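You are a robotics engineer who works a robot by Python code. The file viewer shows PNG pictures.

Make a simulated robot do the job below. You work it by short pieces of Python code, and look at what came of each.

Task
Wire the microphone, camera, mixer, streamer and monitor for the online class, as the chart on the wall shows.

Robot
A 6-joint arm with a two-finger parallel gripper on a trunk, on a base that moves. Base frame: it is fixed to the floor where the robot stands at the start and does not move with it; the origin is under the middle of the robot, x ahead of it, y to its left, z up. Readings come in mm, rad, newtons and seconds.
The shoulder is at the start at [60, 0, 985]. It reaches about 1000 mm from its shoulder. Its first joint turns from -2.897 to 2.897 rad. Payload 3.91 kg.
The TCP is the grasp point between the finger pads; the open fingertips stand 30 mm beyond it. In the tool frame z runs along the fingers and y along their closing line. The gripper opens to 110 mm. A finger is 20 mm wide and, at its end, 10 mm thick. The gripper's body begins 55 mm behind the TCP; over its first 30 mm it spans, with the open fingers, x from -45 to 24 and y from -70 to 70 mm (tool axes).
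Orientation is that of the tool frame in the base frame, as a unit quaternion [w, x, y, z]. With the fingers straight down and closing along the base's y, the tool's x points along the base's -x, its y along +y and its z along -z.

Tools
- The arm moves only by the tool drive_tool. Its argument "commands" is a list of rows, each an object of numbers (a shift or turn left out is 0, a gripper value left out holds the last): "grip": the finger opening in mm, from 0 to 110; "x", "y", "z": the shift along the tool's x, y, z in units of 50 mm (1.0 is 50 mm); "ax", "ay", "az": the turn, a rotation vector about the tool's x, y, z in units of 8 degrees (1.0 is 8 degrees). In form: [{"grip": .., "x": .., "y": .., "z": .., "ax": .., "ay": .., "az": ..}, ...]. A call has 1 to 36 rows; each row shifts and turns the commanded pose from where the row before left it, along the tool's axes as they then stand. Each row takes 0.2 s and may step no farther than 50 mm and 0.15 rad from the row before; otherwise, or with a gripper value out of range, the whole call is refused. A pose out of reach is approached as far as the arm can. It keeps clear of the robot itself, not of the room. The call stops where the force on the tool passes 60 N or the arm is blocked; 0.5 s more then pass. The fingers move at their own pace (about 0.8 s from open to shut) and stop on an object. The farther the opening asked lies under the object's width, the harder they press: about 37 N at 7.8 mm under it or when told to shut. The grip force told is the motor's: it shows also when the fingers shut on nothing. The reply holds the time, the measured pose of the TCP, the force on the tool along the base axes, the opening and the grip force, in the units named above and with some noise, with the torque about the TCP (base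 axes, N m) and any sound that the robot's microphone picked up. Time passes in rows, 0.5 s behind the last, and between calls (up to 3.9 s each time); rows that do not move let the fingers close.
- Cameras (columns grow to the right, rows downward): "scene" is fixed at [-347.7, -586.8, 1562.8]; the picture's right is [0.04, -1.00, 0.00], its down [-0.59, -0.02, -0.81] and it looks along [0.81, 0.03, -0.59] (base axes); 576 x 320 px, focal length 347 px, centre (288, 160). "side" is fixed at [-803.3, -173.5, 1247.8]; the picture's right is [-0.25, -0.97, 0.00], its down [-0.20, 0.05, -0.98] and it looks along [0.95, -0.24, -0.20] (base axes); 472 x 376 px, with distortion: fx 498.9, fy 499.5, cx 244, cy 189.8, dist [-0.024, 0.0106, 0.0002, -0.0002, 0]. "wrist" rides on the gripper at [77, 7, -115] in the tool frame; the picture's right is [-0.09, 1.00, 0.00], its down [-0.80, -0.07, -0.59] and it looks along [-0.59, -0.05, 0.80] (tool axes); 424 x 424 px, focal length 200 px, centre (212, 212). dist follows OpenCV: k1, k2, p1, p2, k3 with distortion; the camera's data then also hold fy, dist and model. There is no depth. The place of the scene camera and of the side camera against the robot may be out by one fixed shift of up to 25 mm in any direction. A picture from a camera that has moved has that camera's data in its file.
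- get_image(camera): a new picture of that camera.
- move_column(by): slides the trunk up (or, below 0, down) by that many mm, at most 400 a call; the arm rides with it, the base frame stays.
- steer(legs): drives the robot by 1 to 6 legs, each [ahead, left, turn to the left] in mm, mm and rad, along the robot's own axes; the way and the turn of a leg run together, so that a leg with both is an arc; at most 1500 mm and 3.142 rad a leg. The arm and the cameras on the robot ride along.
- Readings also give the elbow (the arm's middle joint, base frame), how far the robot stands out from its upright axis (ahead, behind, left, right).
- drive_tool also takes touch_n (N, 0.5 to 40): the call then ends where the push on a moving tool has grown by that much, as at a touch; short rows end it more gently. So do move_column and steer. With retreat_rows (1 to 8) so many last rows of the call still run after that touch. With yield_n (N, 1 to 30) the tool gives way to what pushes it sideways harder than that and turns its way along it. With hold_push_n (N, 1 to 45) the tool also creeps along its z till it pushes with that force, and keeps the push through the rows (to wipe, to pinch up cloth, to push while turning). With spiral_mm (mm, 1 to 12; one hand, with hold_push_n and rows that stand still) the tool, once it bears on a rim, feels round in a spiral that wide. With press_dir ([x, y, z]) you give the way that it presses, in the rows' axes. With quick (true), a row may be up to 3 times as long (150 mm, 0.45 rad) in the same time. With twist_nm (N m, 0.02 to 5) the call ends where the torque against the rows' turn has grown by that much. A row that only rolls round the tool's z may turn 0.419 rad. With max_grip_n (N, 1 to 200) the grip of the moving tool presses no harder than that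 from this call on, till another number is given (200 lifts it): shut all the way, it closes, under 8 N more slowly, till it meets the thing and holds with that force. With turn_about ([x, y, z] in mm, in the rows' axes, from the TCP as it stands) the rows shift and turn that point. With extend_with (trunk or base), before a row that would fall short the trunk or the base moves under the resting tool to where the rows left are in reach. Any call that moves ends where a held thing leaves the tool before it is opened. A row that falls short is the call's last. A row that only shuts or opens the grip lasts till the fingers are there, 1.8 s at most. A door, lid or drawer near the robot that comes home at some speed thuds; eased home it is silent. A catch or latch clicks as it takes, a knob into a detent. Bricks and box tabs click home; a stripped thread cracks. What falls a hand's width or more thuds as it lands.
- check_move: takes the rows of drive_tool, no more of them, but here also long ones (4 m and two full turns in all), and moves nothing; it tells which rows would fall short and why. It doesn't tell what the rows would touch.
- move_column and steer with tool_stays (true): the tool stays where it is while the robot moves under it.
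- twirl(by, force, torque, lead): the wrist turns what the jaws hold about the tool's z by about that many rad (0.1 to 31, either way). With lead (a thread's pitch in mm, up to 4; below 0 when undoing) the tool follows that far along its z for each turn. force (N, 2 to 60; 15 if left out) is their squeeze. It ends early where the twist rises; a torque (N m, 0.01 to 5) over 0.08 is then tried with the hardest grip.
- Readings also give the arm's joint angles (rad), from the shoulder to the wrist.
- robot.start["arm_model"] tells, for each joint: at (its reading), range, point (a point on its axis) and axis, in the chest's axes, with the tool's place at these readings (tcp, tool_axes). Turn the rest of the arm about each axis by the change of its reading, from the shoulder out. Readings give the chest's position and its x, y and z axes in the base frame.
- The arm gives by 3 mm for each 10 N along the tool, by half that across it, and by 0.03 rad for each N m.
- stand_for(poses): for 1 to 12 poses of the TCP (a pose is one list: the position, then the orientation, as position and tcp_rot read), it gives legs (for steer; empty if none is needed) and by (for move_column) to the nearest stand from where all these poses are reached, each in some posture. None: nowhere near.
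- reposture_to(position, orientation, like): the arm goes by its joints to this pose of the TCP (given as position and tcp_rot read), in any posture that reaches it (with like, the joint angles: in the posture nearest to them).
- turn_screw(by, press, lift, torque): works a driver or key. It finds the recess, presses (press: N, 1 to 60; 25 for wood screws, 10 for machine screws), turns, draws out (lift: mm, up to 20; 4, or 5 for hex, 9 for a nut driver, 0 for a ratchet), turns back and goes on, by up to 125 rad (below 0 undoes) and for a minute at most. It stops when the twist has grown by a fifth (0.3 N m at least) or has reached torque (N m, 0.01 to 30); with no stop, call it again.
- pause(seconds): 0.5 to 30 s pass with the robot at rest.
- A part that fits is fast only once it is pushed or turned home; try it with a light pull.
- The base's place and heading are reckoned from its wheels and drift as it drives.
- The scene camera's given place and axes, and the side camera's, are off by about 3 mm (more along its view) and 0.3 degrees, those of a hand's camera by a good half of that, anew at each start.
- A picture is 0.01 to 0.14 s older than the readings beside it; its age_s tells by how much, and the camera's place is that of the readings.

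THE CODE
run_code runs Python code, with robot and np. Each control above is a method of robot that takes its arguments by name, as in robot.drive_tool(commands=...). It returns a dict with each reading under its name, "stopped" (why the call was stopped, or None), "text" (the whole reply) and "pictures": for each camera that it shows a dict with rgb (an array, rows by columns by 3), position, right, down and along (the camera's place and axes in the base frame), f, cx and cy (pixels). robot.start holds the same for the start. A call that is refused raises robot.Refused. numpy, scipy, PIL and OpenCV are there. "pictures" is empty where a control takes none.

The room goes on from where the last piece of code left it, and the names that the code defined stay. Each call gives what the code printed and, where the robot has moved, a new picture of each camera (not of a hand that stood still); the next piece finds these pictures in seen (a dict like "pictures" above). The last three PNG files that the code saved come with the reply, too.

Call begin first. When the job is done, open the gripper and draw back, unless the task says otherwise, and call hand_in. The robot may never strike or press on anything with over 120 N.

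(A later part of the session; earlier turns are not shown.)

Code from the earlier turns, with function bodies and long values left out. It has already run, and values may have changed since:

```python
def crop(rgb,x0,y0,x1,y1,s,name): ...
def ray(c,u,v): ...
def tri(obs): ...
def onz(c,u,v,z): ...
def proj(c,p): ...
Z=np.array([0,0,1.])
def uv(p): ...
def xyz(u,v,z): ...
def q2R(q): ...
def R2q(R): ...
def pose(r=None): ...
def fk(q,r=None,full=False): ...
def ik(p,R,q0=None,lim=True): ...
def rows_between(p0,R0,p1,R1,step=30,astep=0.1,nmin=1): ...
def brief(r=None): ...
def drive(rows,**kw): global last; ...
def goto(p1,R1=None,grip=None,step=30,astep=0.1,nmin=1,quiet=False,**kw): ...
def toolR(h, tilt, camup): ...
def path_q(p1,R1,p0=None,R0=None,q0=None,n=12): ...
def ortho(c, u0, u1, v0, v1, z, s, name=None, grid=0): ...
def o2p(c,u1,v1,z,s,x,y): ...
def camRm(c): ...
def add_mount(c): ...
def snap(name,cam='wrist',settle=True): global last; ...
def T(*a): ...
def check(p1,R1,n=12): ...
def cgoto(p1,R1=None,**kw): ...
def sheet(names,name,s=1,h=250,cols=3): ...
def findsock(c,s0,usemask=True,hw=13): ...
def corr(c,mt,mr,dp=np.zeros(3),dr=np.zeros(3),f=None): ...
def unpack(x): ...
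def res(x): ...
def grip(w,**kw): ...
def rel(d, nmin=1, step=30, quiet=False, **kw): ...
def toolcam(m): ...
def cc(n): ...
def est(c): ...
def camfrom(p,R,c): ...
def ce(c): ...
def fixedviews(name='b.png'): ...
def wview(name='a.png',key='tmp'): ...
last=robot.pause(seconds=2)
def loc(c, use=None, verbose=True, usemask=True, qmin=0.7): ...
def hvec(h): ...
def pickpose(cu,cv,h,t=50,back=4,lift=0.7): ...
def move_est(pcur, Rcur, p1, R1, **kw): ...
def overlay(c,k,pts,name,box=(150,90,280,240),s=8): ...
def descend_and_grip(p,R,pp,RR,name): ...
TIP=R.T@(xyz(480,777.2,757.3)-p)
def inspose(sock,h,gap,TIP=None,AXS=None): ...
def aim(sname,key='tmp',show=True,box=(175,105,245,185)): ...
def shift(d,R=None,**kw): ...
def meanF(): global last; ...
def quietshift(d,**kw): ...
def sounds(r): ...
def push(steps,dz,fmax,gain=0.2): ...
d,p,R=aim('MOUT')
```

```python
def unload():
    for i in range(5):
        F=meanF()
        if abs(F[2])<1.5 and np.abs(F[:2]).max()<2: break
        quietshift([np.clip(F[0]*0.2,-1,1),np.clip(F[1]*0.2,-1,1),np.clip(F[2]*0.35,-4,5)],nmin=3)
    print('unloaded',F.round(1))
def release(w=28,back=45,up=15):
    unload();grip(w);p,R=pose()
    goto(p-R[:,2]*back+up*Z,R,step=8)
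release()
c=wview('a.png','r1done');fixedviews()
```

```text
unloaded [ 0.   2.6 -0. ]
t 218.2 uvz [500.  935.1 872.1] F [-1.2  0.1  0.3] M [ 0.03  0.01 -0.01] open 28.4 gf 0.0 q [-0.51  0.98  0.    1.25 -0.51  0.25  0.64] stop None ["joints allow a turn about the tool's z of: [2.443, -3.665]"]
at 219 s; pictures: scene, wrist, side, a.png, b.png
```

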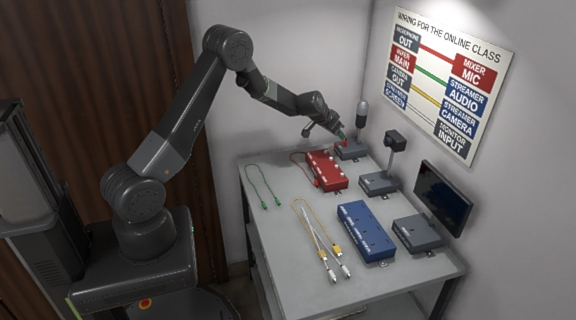

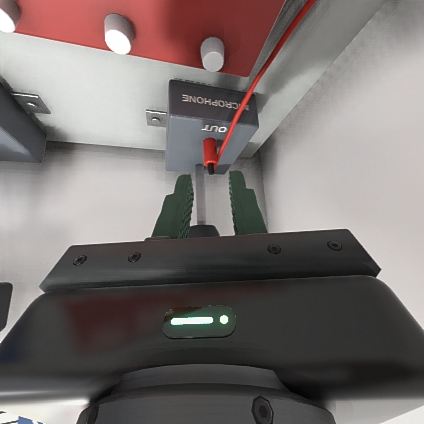

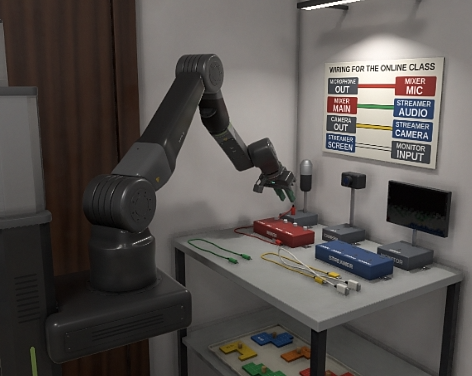

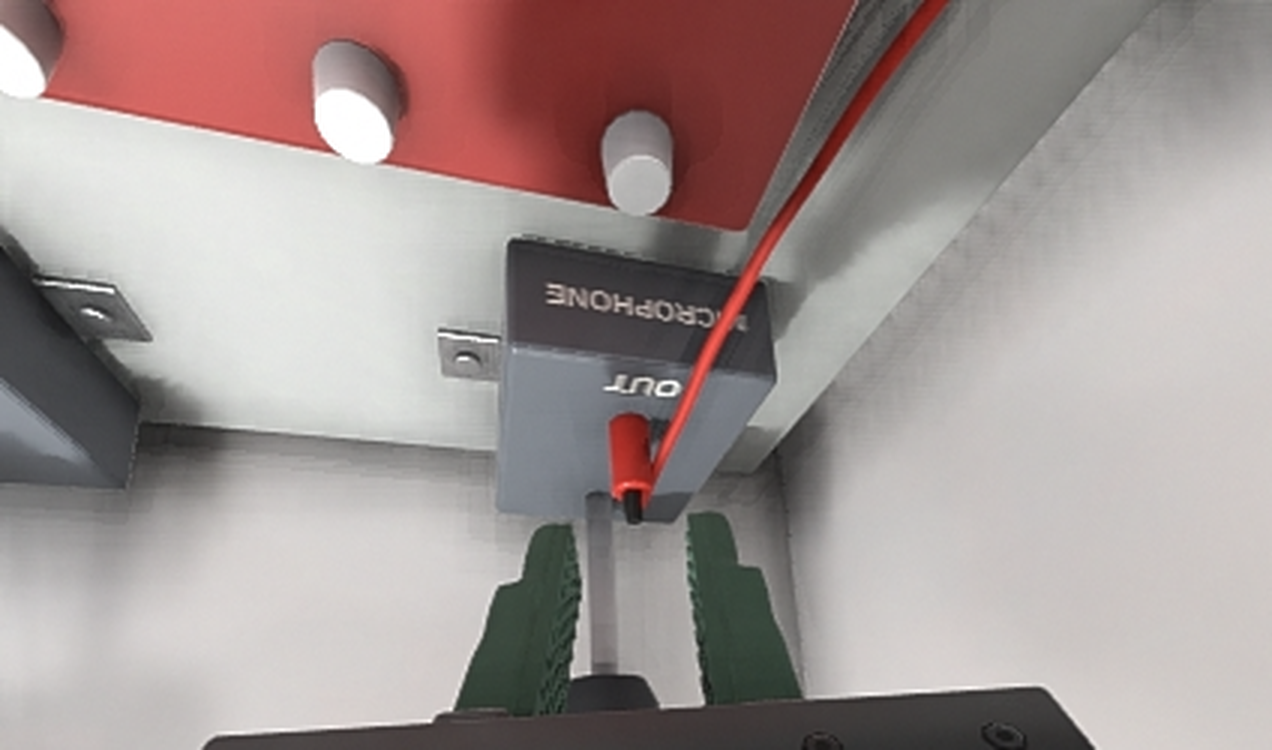

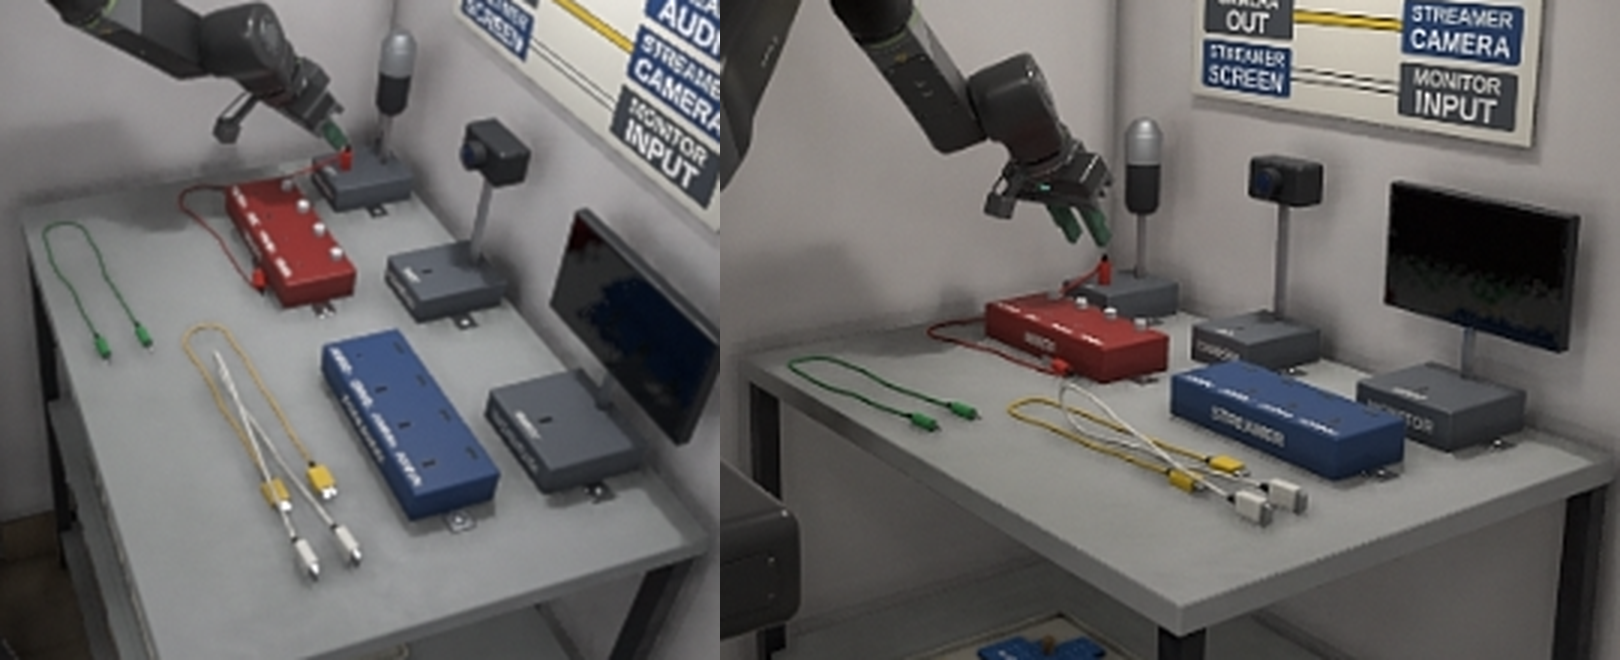

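```python
cgoto(xyz(440,850,920),toolR(72,0,False),step=20,quiet=True)
cgoto(xyz(350,770,870),toolR(10,5,True),step=20,grip=60)
cgoto(xyz(345,765,835),toolR(10,20,True),step=20)
c=wview('a.png','r2a');p,R,k=loc(c)
ortho(k,320,480,720,840,757.3,8,'b.png',10);
```

```text
t 225.0 uvz [351.8 770.8 872.5] F [-0.2 -0.4 -0.3] M [-0.    0.01  0.02] open 59.5 gf 0.0 q [-0.35  0.76  0.    1.43  0.09  0.92  2.04] stop None ["joints allow a turn about the tool's z of: [0.873, -5.061]"]
t 226.2 uvz [343.  765.3 834. ] F [ 0.1 -0.1 -0.3] M [ 0.02 -0.    0.01] open 59.5 gf 0.1 q [-0.24  0.8   0.    1.47  0.46  0.78  1.65] stop None ["joints allow a turn about the tool's z of: [1.222, -4.538]"]
loc ['PHONES', 'MIC'] shift [-0.55 -0.46 -0.28] res 0.0 tcp [341.62 764.27 833.77]
at 227 s; pictures: scene, wrist, side, a.png, b.png
```

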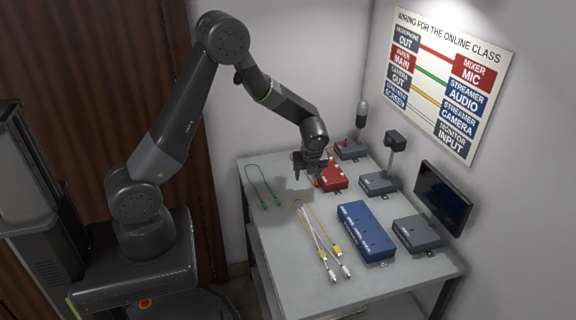

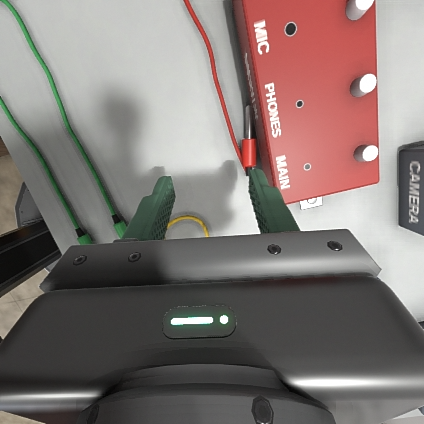

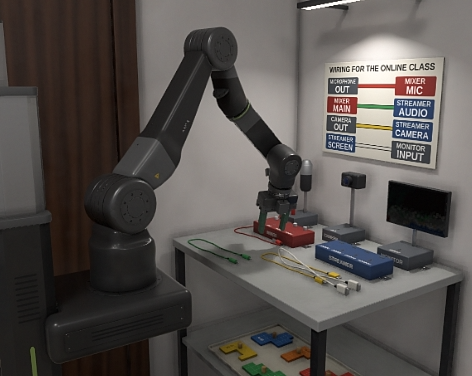

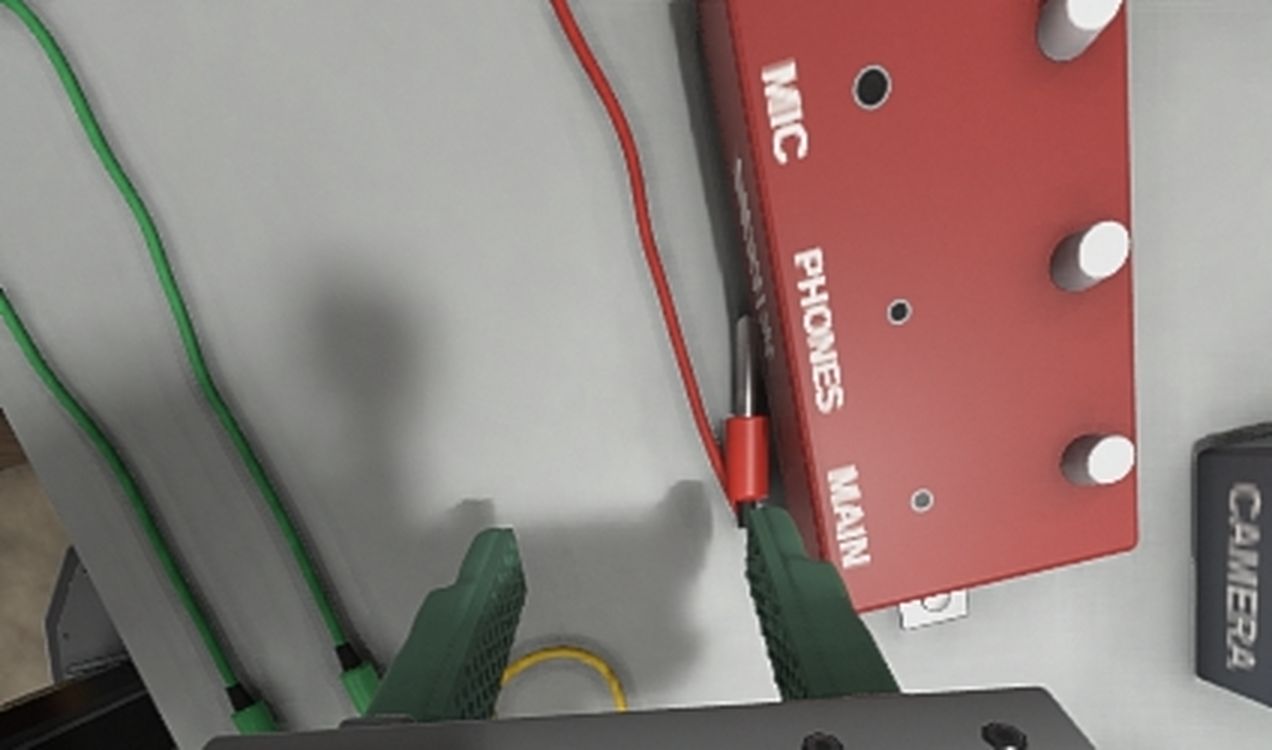

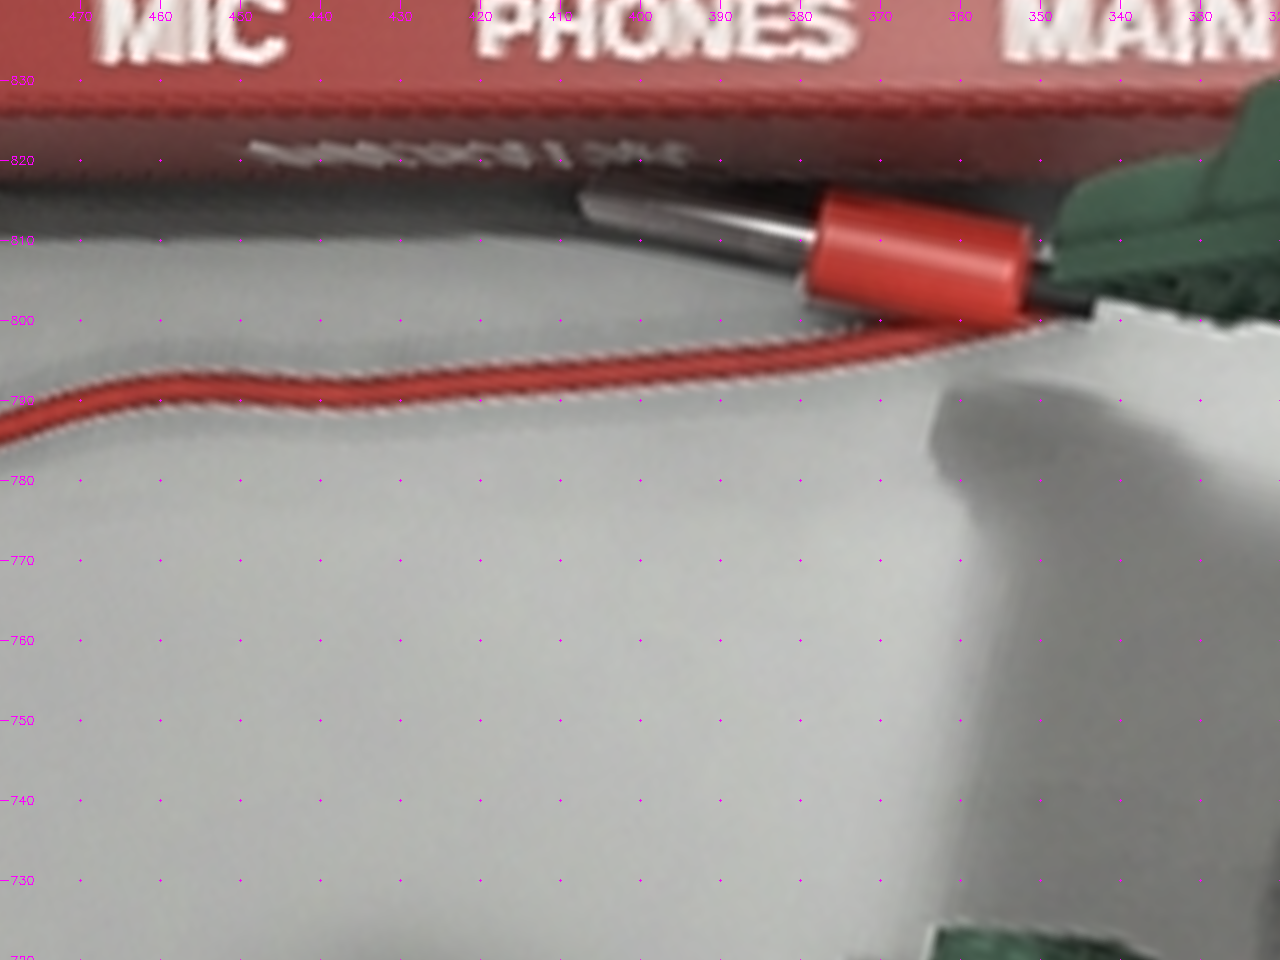

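```python
cgoto(xyz(380,760,870),toolR(10,0,True),quiet=True,grip=14)
cgoto(xyz(400,770,870),toolR(90,0,False),quiet=True)
cgoto(xyz(425,790,845),toolR(-3,0,False))
c=snap('r2b');p,R,k=loc(c)
ortho(k,320,480,750,840,752.3,8,'b.png',10);
```

```text
t 235.7 uvz [423.5 789.8 844.7] F [ 0.6 -0.2 -0.2] M [-0.02 -0.01 -0.02] open 14.2 gf 0.1 q [-0.48  0.89  0.    1.28  0.    0.97 -1.15] stop None ["joints allow a turn about the tool's z of: [4.014, -1.745]"]
loc ['MAIN', 'PHONES'] shift [-1.89 -0.02  0.18] res 0.05 tcp [421.06 790.26 844.17]
at 236 s; pictures: scene, wrist, side, b.png
```

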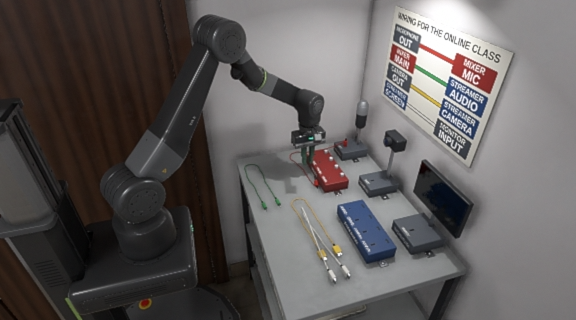

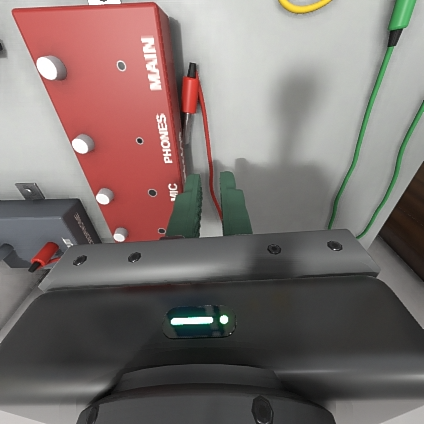

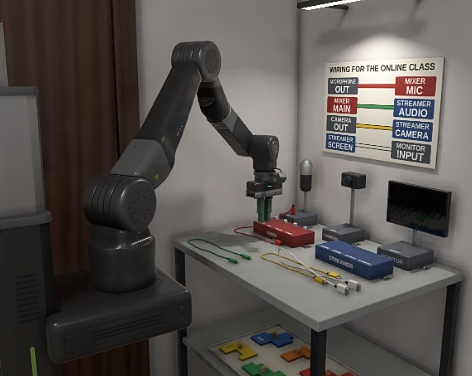

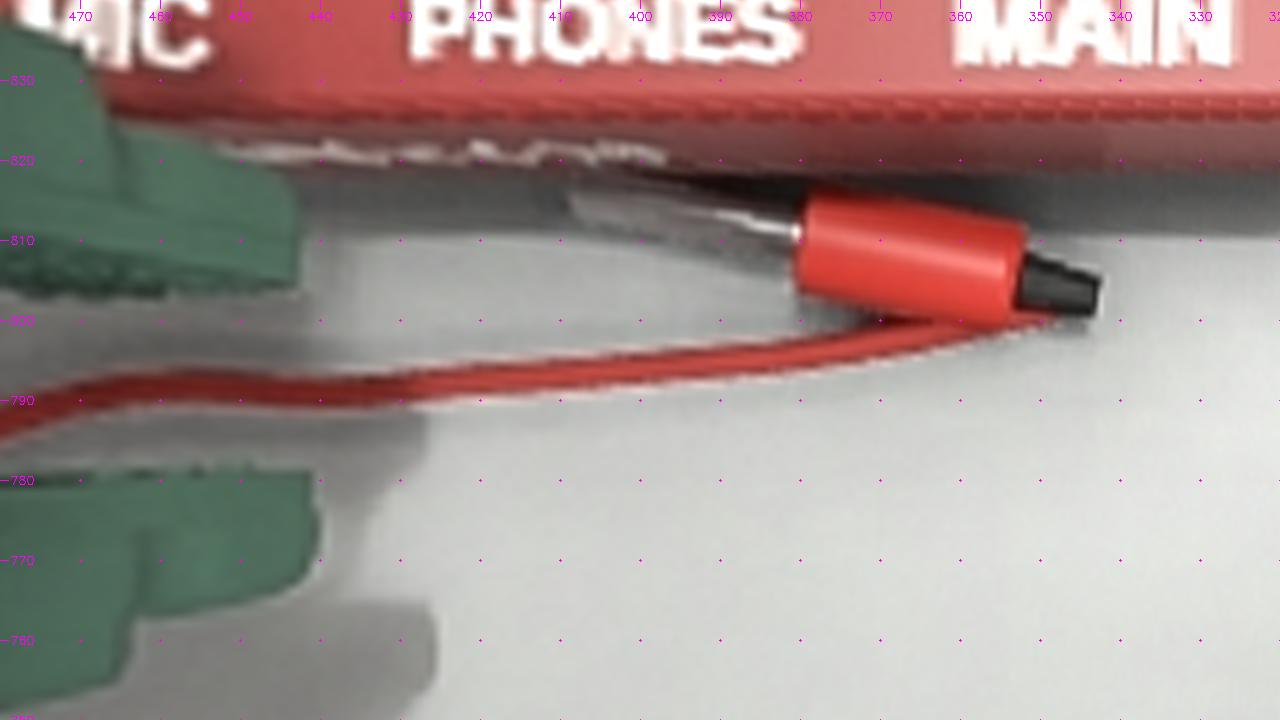

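```python
def pinch_cable(p,R,u,v):
    move_est(p,R,xyz(u,v,784.5),R,step=12,touch_n=6)
    rel((0,0,-8),nmin=12,touch_n=2.5);rel((0,0,0.7),quiet=True)
    grip(0,max_grip_n=15);brief()
pinch_cable(p,R,423,790)
rel((-10,-25,40),step=8,quiet=True)
cgoto(xyz(390,760,935),step=8)
last=robot.pause(seconds=2)
wview();fixedviews()
```

```text
t 238.9 uvz [425.9 788.6 786.1] F [-0.7 -0.   0. ] M [ 0.01 -0.02 -0.03] open 14.2 gf 0.0 q [-0.49  0.98  0.    1.3   0.    0.86 -1.14] stop None ["joints allow a turn about the tool's z of: [4.014, -1.745]"]
t 241.5 uvz [426.9 791.3 779.8] F [-0.3  0.5 -0.4] M [ 0.   -0.01  0.02] open 14.2 gf 0.1 q [-0.49  1.    0.    1.3   0.    0.85 -1.14] stop stopped in row 10: the force on the tool changed by as much as was asked; the commanded pose now lies on the row's line, as far along as the tool got ["joints allow a turn about the tool's z of: [4.014, -1.745]", "stopped in row 10: the force on the tool changed by as much as was asked; the commanded pose now lies on the row's line, as far along as the tool got"]
t 243.5 uvz [426.6 791.5 780.3] F [-0.  -1.7  0.4] M [ 0.03  0.02 -0.01] open 3.3 gf 16.7 q [-0.49  1.    0.    1.29  0.    0.86 -1.14] stop None ['mean force: [-0.06, 0.09, -0.05]', "joints allow a turn about the tool's z of: [4.014, -1.745]"]
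t 248.8 uvz [390.2 761.4 936.5] F [0.3 0.7 0.7] M [ 0.01 -0.02 -0.01] open 3.3 gf 16.8 q [-0.46  0.69  0.    1.36  0.    1.1  -1.18] stop None ["joints allow a turn about the tool's z of: [4.189, -1.745]"]
at 251 s; pictures: scene, wrist, side, a.png, b.png
```

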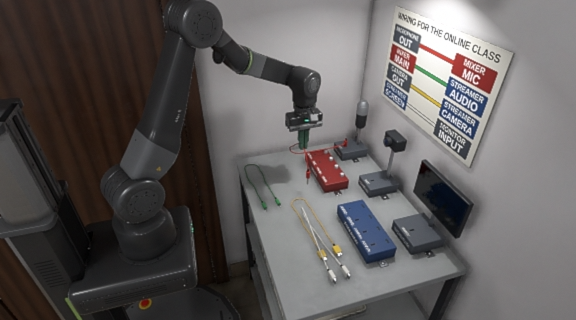

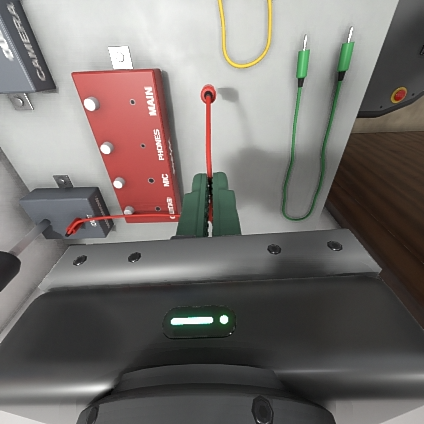

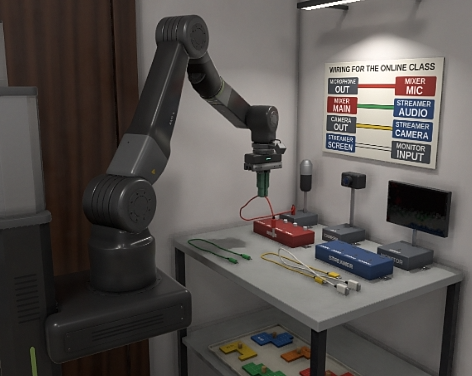

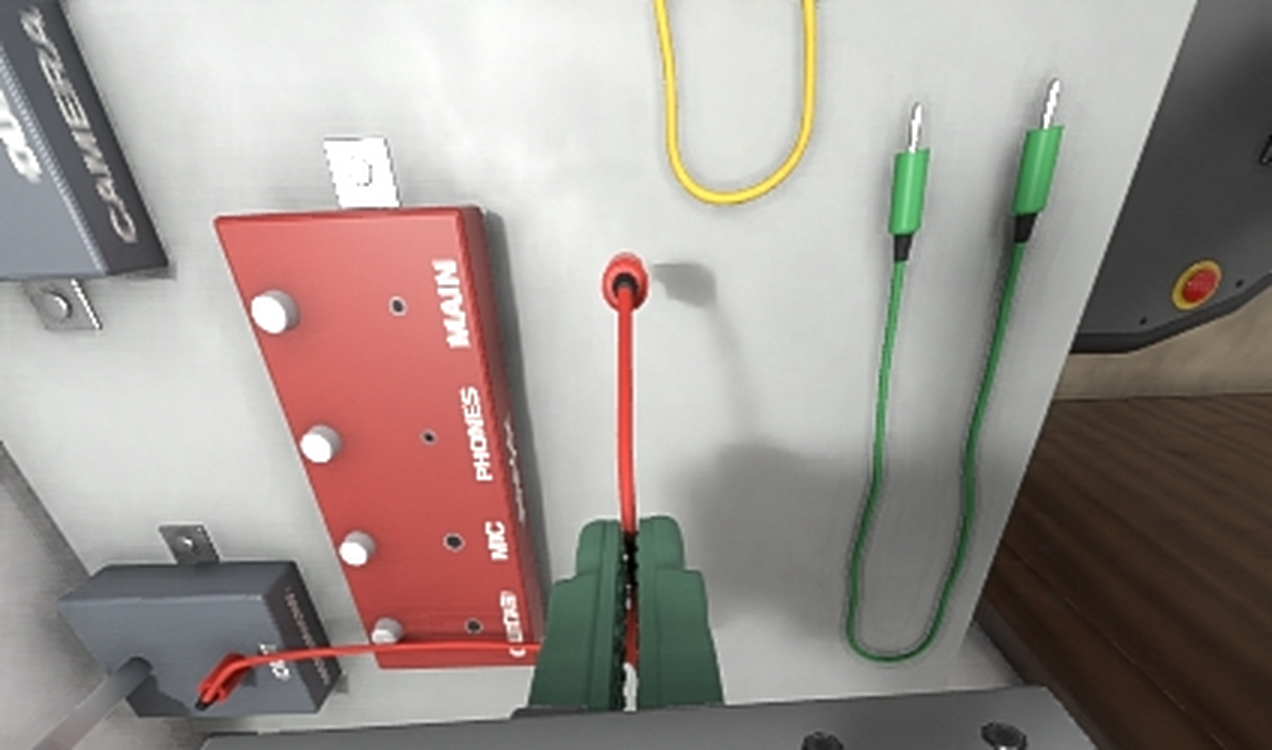

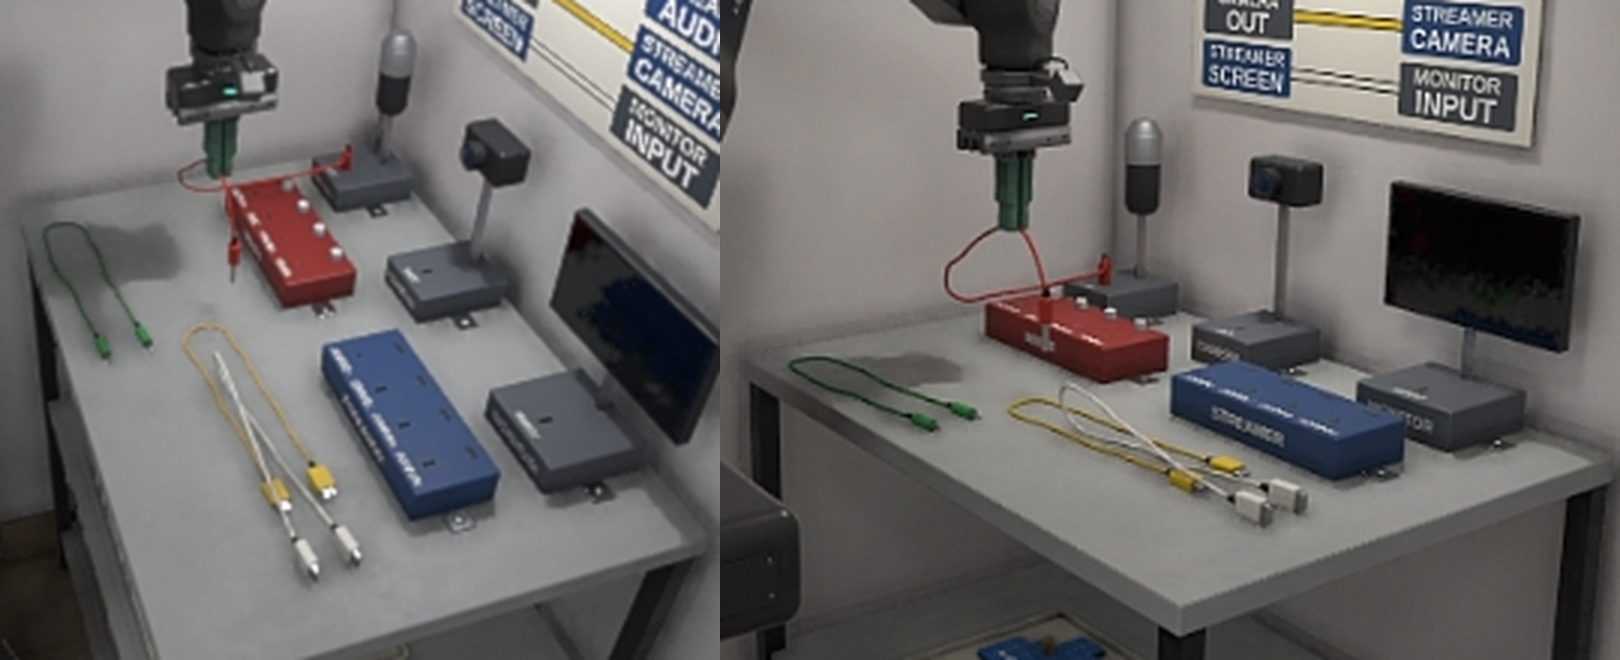

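```python
Rl=toolR(-28,0,False)
cgoto(xyz(380,748,925),Rl,step=8,quiet=True);last=robot.pause(seconds=1.5)
cgoto(xyz(385,745,905),step=5,quiet=True)
cgoto(xyz(430,720,865),step=6,quiet=True)
cgoto(xyz(468,698,790),step=8)
wview();fixedviews()
```

```text
t 261.0 uvz [467.8 698.5 789.8] F [-0.7 -0.5 -0.1] M [ 0.    0.02 -0.01] open 3.5 gf 16.7 q [-0.65  0.88  0.    1.53 -0.01  0.73 -1.41] stop None ["joints allow a turn about the tool's z of: [4.363, -1.571]"]
at 261 s; pictures: scene, wrist, side, a.png, b.png
```

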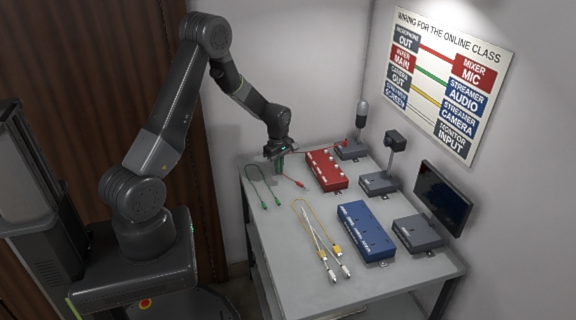

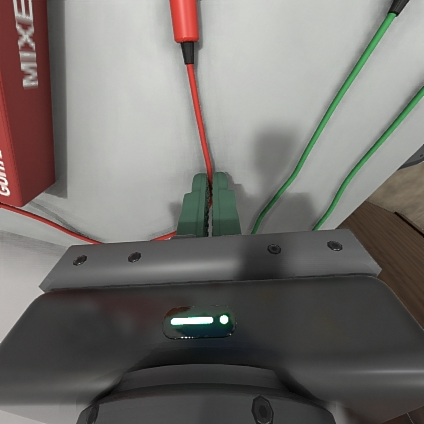

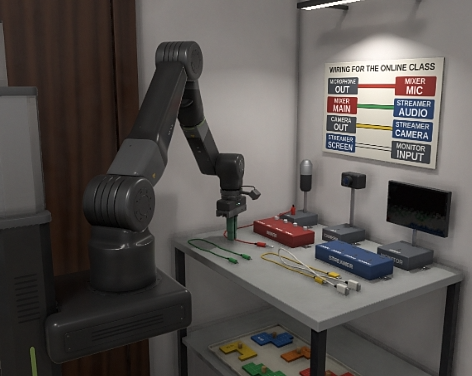

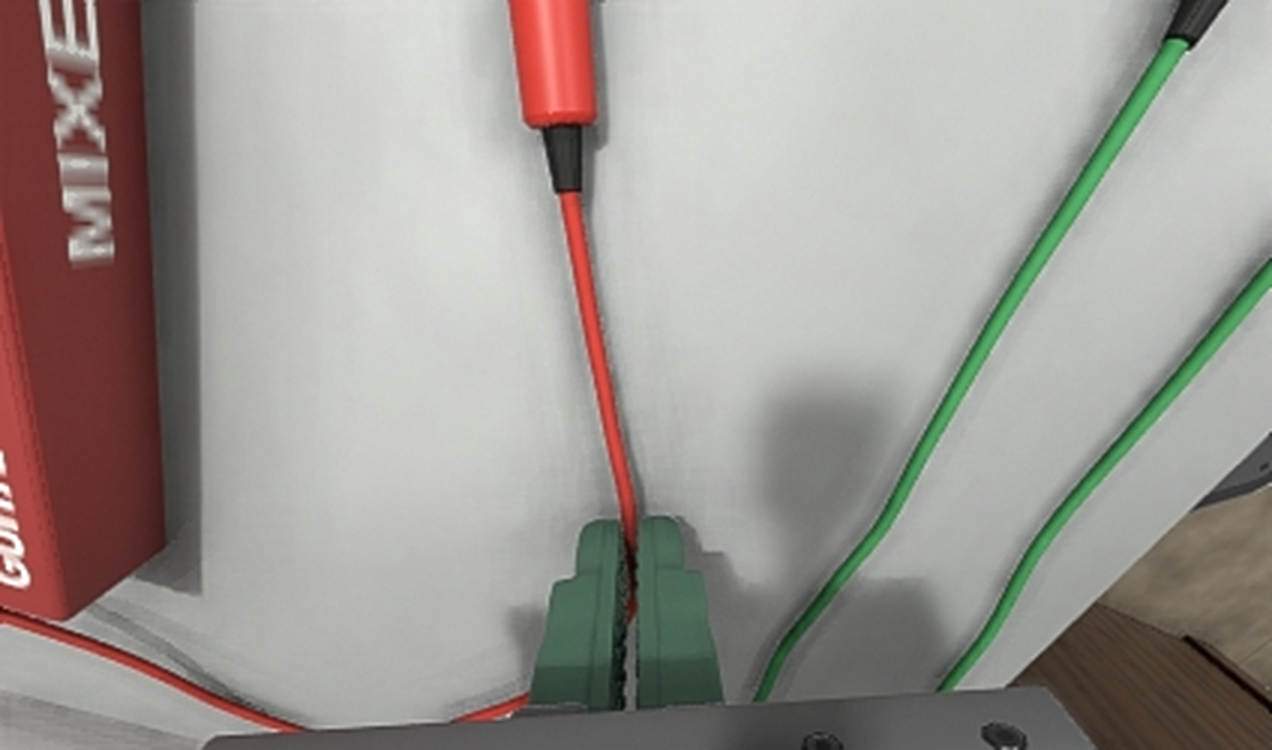

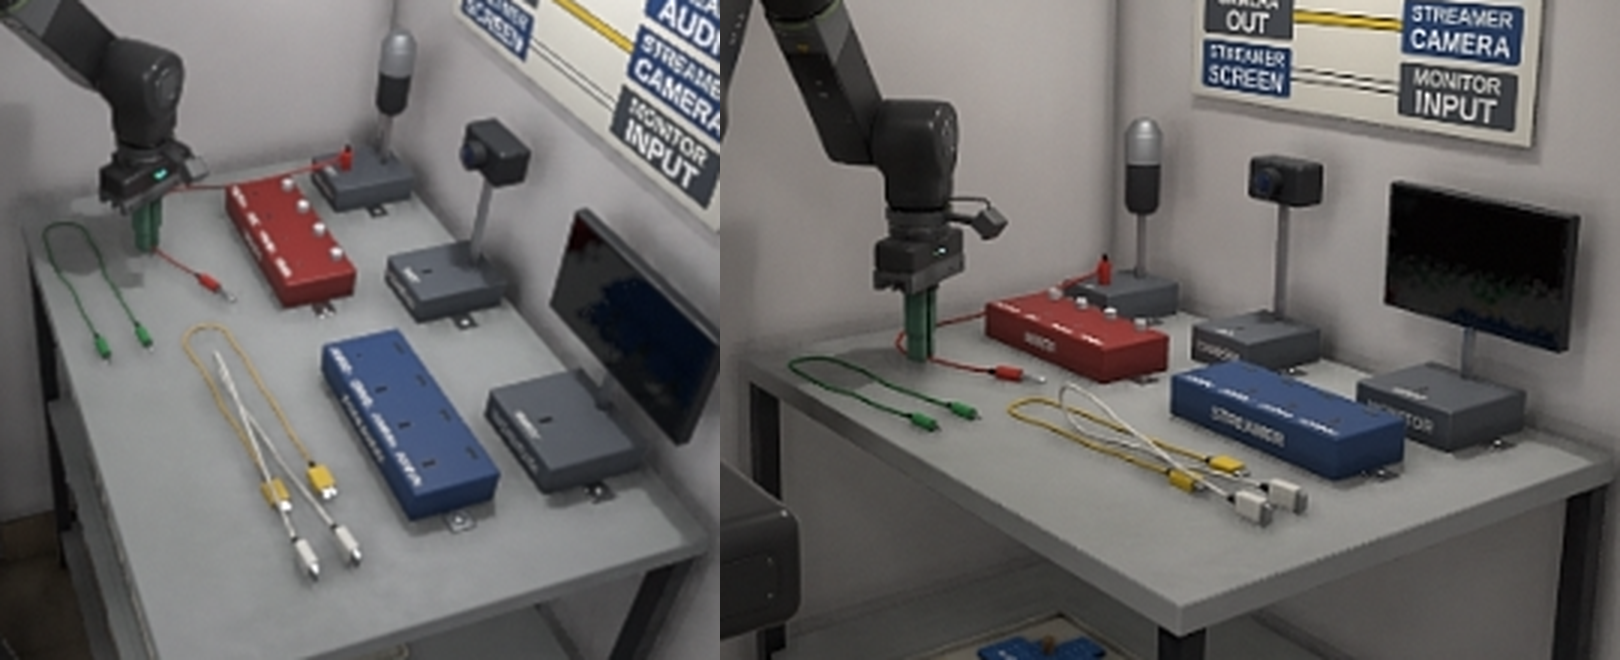

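```python
rel((0,0,-5),quiet=True);grip(24,max_grip_n=200);rel((0,0,60),quiet=True)
cgoto(xyz(415,725,835),toolR(147,25,True),grip=30,step=20)
c=wview('a.png','r2c');p,R,k=loc(c)
ortho(k,320,420,715,795,757.3,12,'b.png',10);
pp,RR=pickpose(372,755,145);print(check(pp,RR));print(uv(fk(path_q(pp,RR)[-1],full=True)[2]).round())
```

```text
t 265.4 uvz [414.7 726.  835. ] F [-0.8  1.2  0.2] M [0.01 0.03 0.01] open 30.5 gf 0.0 q [-0.68  0.83  0.    1.64 -0.61  0.81 -1.02] stop None ["joints allow a turn about the tool's z of: [4.014, -1.92]"]
loc ['MAIN', 'PHONES', 'MIC', 'GUITAR'] shift [-1.43 -0.38  0.21] res 0.09 tcp [412.16 724.15 834.75]
(np.True_, 0.06, array([-0.7 ,  1.06,  0.  ,  1.69, -1.19,  0.96, -0.48]), 'maxu', np.float64(517.0), 'maxv', np.float64(694.0), 'minz', np.float64(865.0))
[[ 218.  253.  805.]
 [ 219.  253.  985.]
 [ 290.  340. 1048.]
 [ 442.  524. 1238.]
 [ 441.  522. 1113.]
 [ 517.  653.  910.]
 [ 474.  684.  865.]]
at 266 s; pictures: scene, wrist, side, a.png, b.png
```

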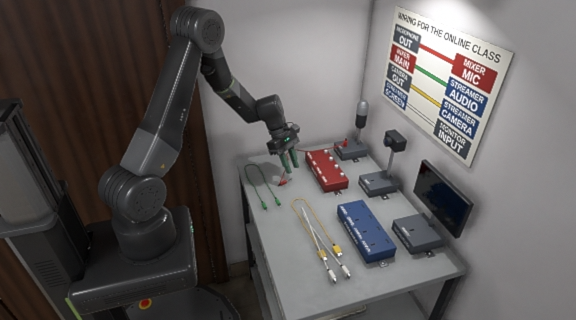

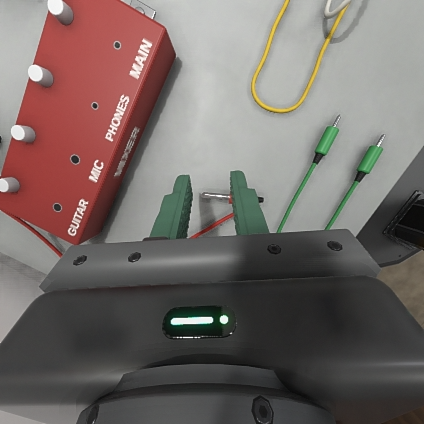

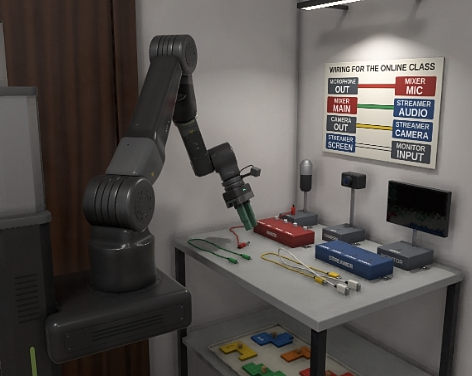

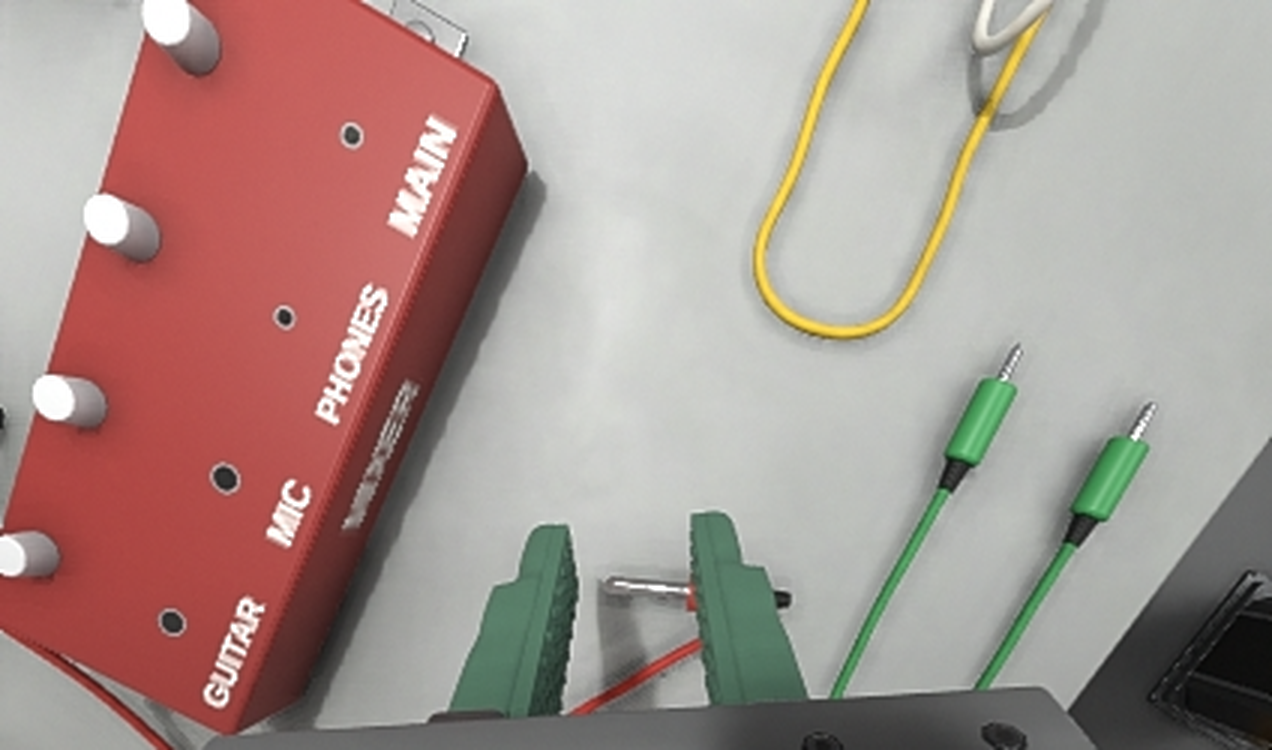

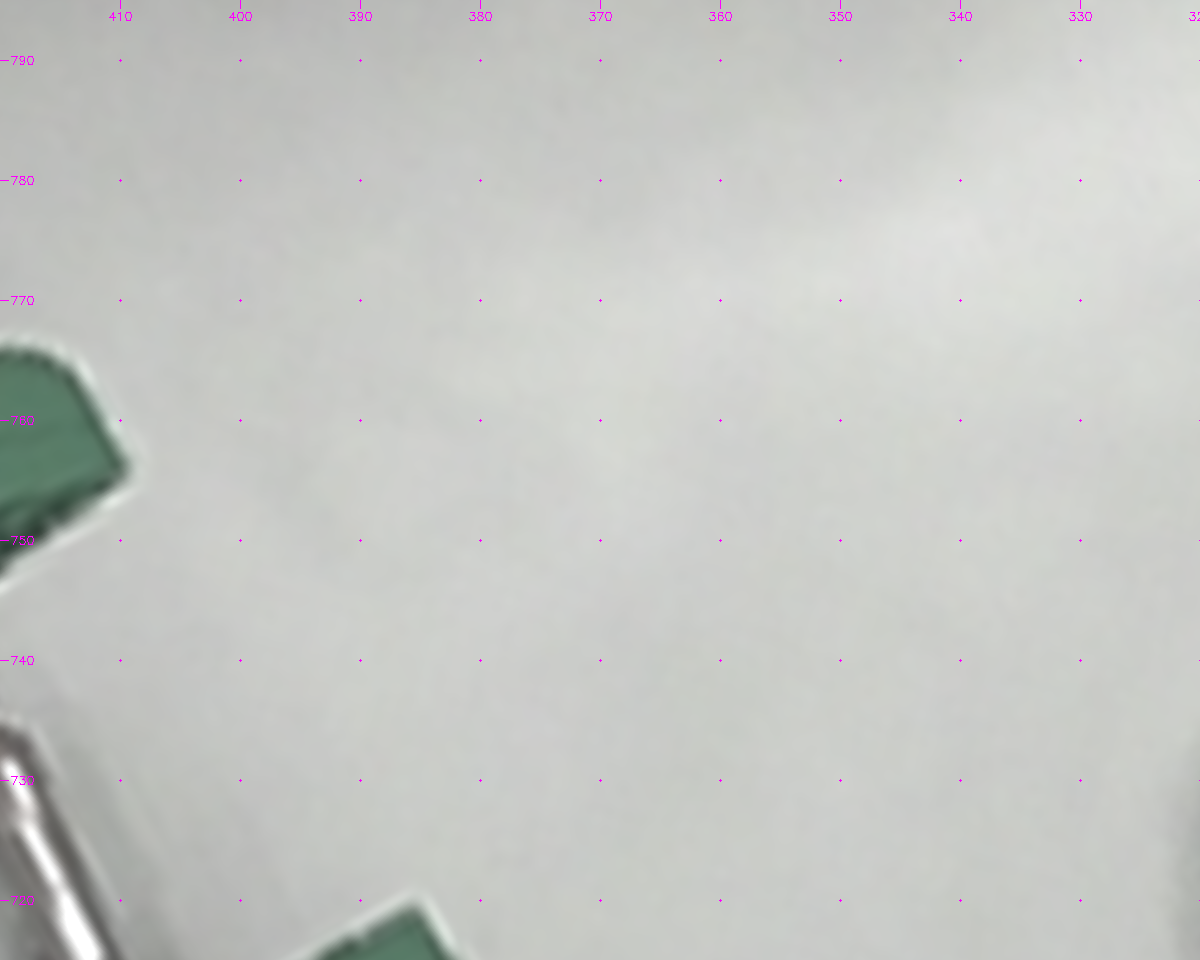

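```python
cgoto(xyz(450,690,840),toolR(150,15,True),grip=70,step=20)
c=wview('a.png','r2d');p,R,k=loc(c)
ortho(k,350,470,640,760,757.3,9,'b.png',10);
for h in (45,55,65,75):
    pp,RR=pickpose(403,700,h)
    for q0 in ([-0.4,0.9,0,1.8,1.0,0.3,1.8],[-0.4,0.9,0,1.8,-2.0,-0.3,-1.3]):
        q,e=ik(pp,RR,q0);print(h,q.round(2),round(e,3))
```

```text
t 266.9 uvz [450.7 690.6 839.9] F [-0.1  0.4 -0.3] M [-0.01  0.01 -0.02] open 70.5 gf 0.0 q [-0.73  0.79  0.    1.62 -0.35  0.82 -1.12] stop None ["joints allow a turn about the tool's z of: [4.014, -1.92]"]
loc ['PHONES', 'MIC', 'GUITAR'] shift [-1.94 -0.22  0.26] res 0.02 tcp [448.09 689.85 840.22]
45 [-0.07  0.92  0.    1.91  2.18  0.66  0.33] 0.0
45 [-0.34  0.95  0.    2.11 -0.56 -0.78 -3.  ] 0.071
55 [-0.11  0.94  0.    1.99  2.51  0.69  0.17] 0.0
55 [-0.44  0.95  0.    2.12 -0.28 -0.78 -3.  ] 0.088
65 [-0.17  0.95  0.    2.06  2.83  0.74  0.06] 0.0
65 [-0.53  0.96  0.    2.1  -0.01 -0.79 -3.  ] 0.106
75 [-0.67  0.94  0.    2.01  0.5  -0.7   3.  ] 0.018
75 [-0.37  0.95  0.    2.12 -2.86  0.79 -0.13] 0.128
at 267 s; pictures: scene, wrist, side, a.png, b.png
```

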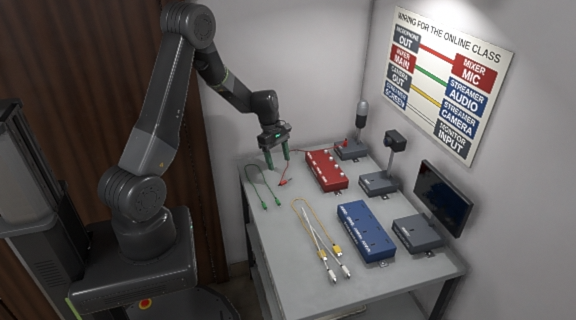

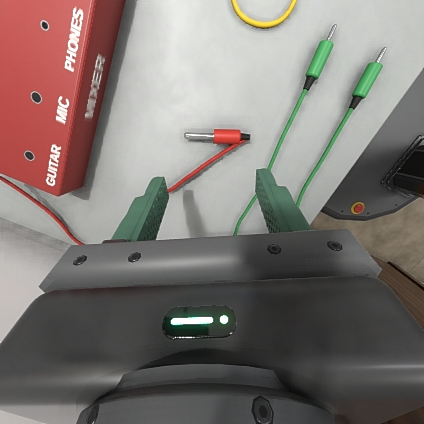

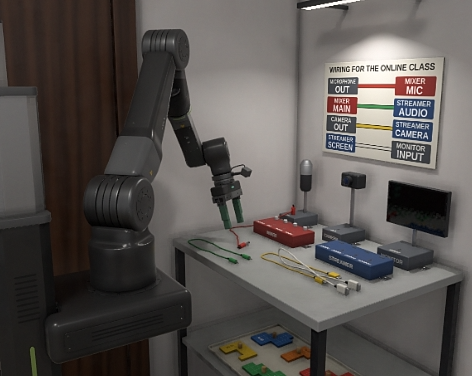

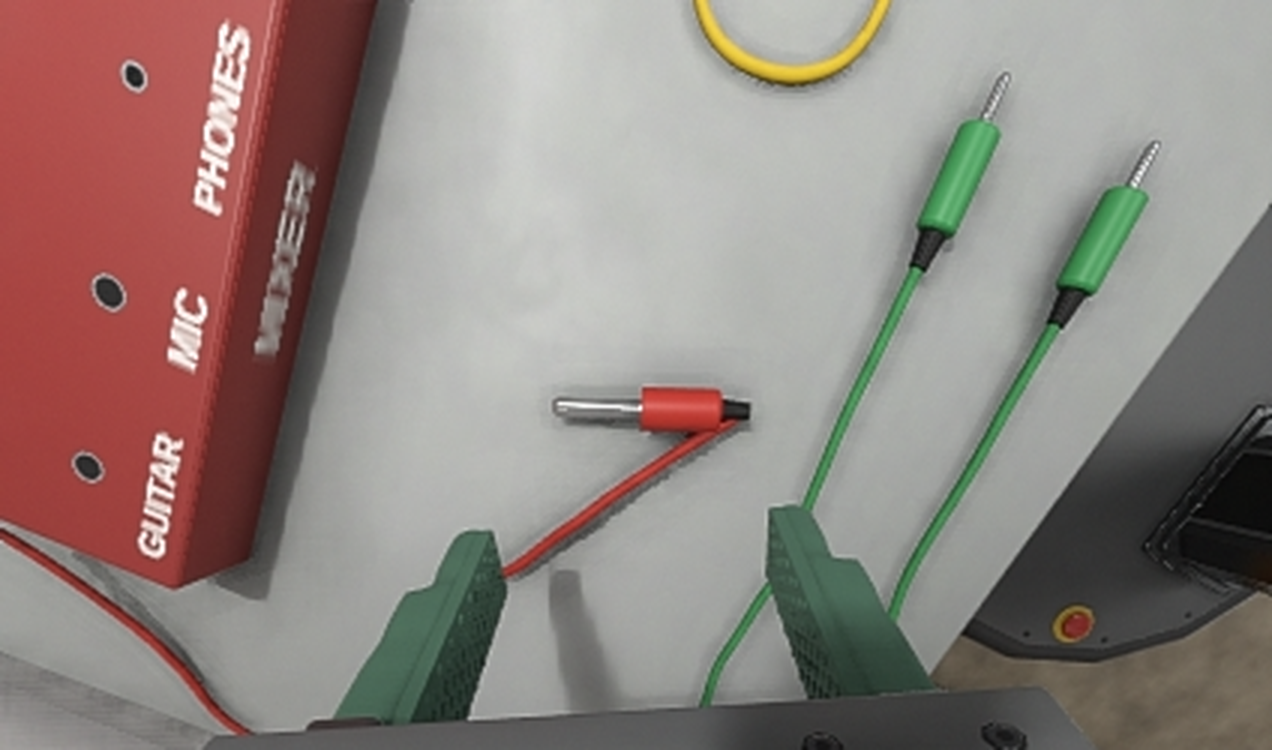

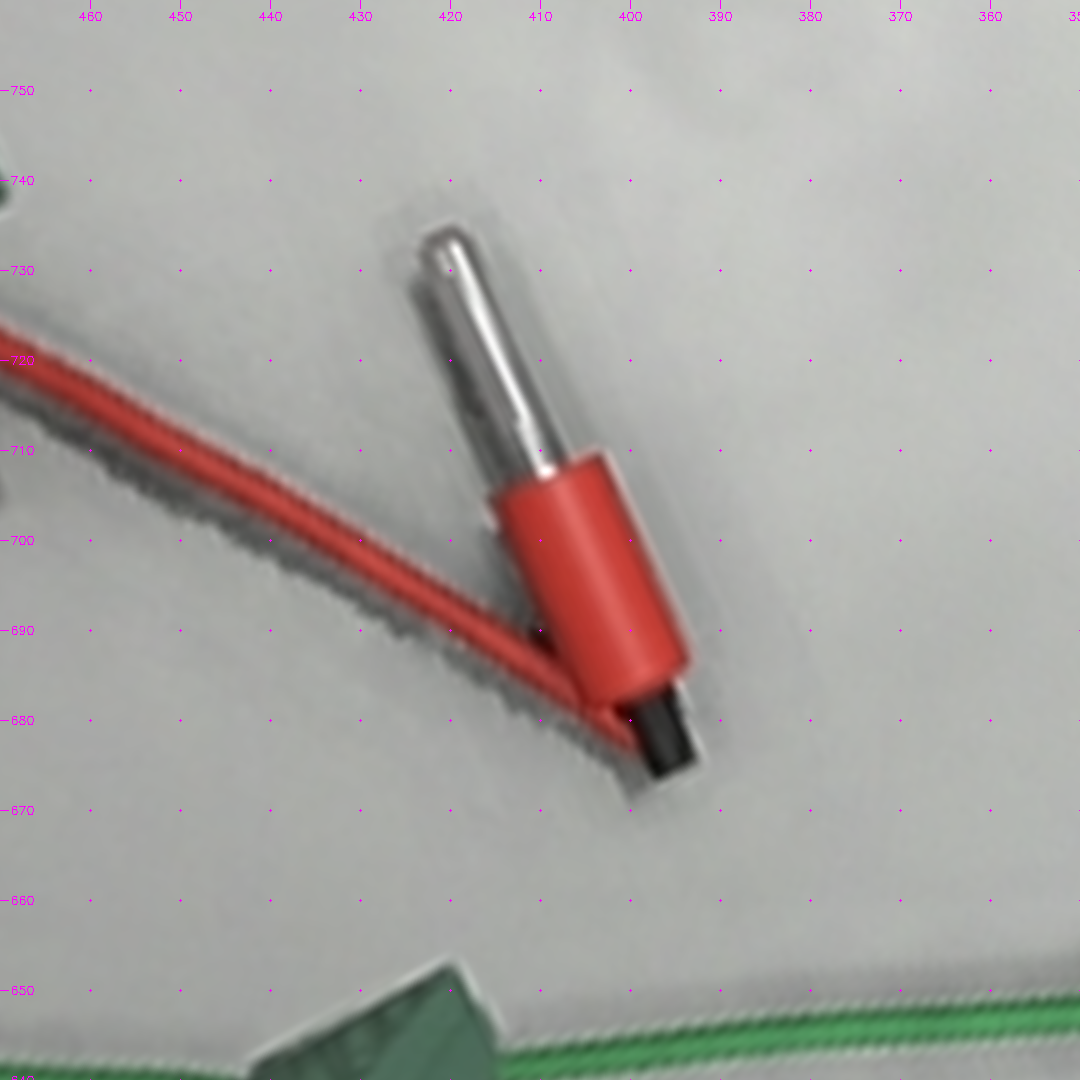

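```python
piv=np.array([395.2,674.8]);hd=66.8
def pinpose(h,z): return xyz(*(piv+50*np.array([np.cos(np.radians(h)),np.sin(np.radians(h))])),z),toolR(h,0,False)
cgoto(xyz(430,710,850),toolR(-10,0,False),quiet=True,grip=17)
p1,R1=pinpose(hd,810);cgoto(p1,R1)
c=snap('r2e');p,R,k=loc(c)
ortho(k,350,470,640,760,757.3,9,'b.png',10);print(uv(p1))
```

```text
t 272.0 uvz [414.5 720.8 810.1] F [ 0.7 -0.8 -0.4] M [-0.01  0.02 -0.03] open 17.3 gf 0.0 q [-0.53  0.84  0.    1.53 -0.    0.77  0.13] stop None ["joints allow a turn about the tool's z of: [2.793, -3.142]"]
loc [] shift [0. 0. 0.] res None tcp [412.84 720.96 810.26]
[414.897 720.757 810.   ]
at 272 s; pictures: scene, wrist, side, b.png
```

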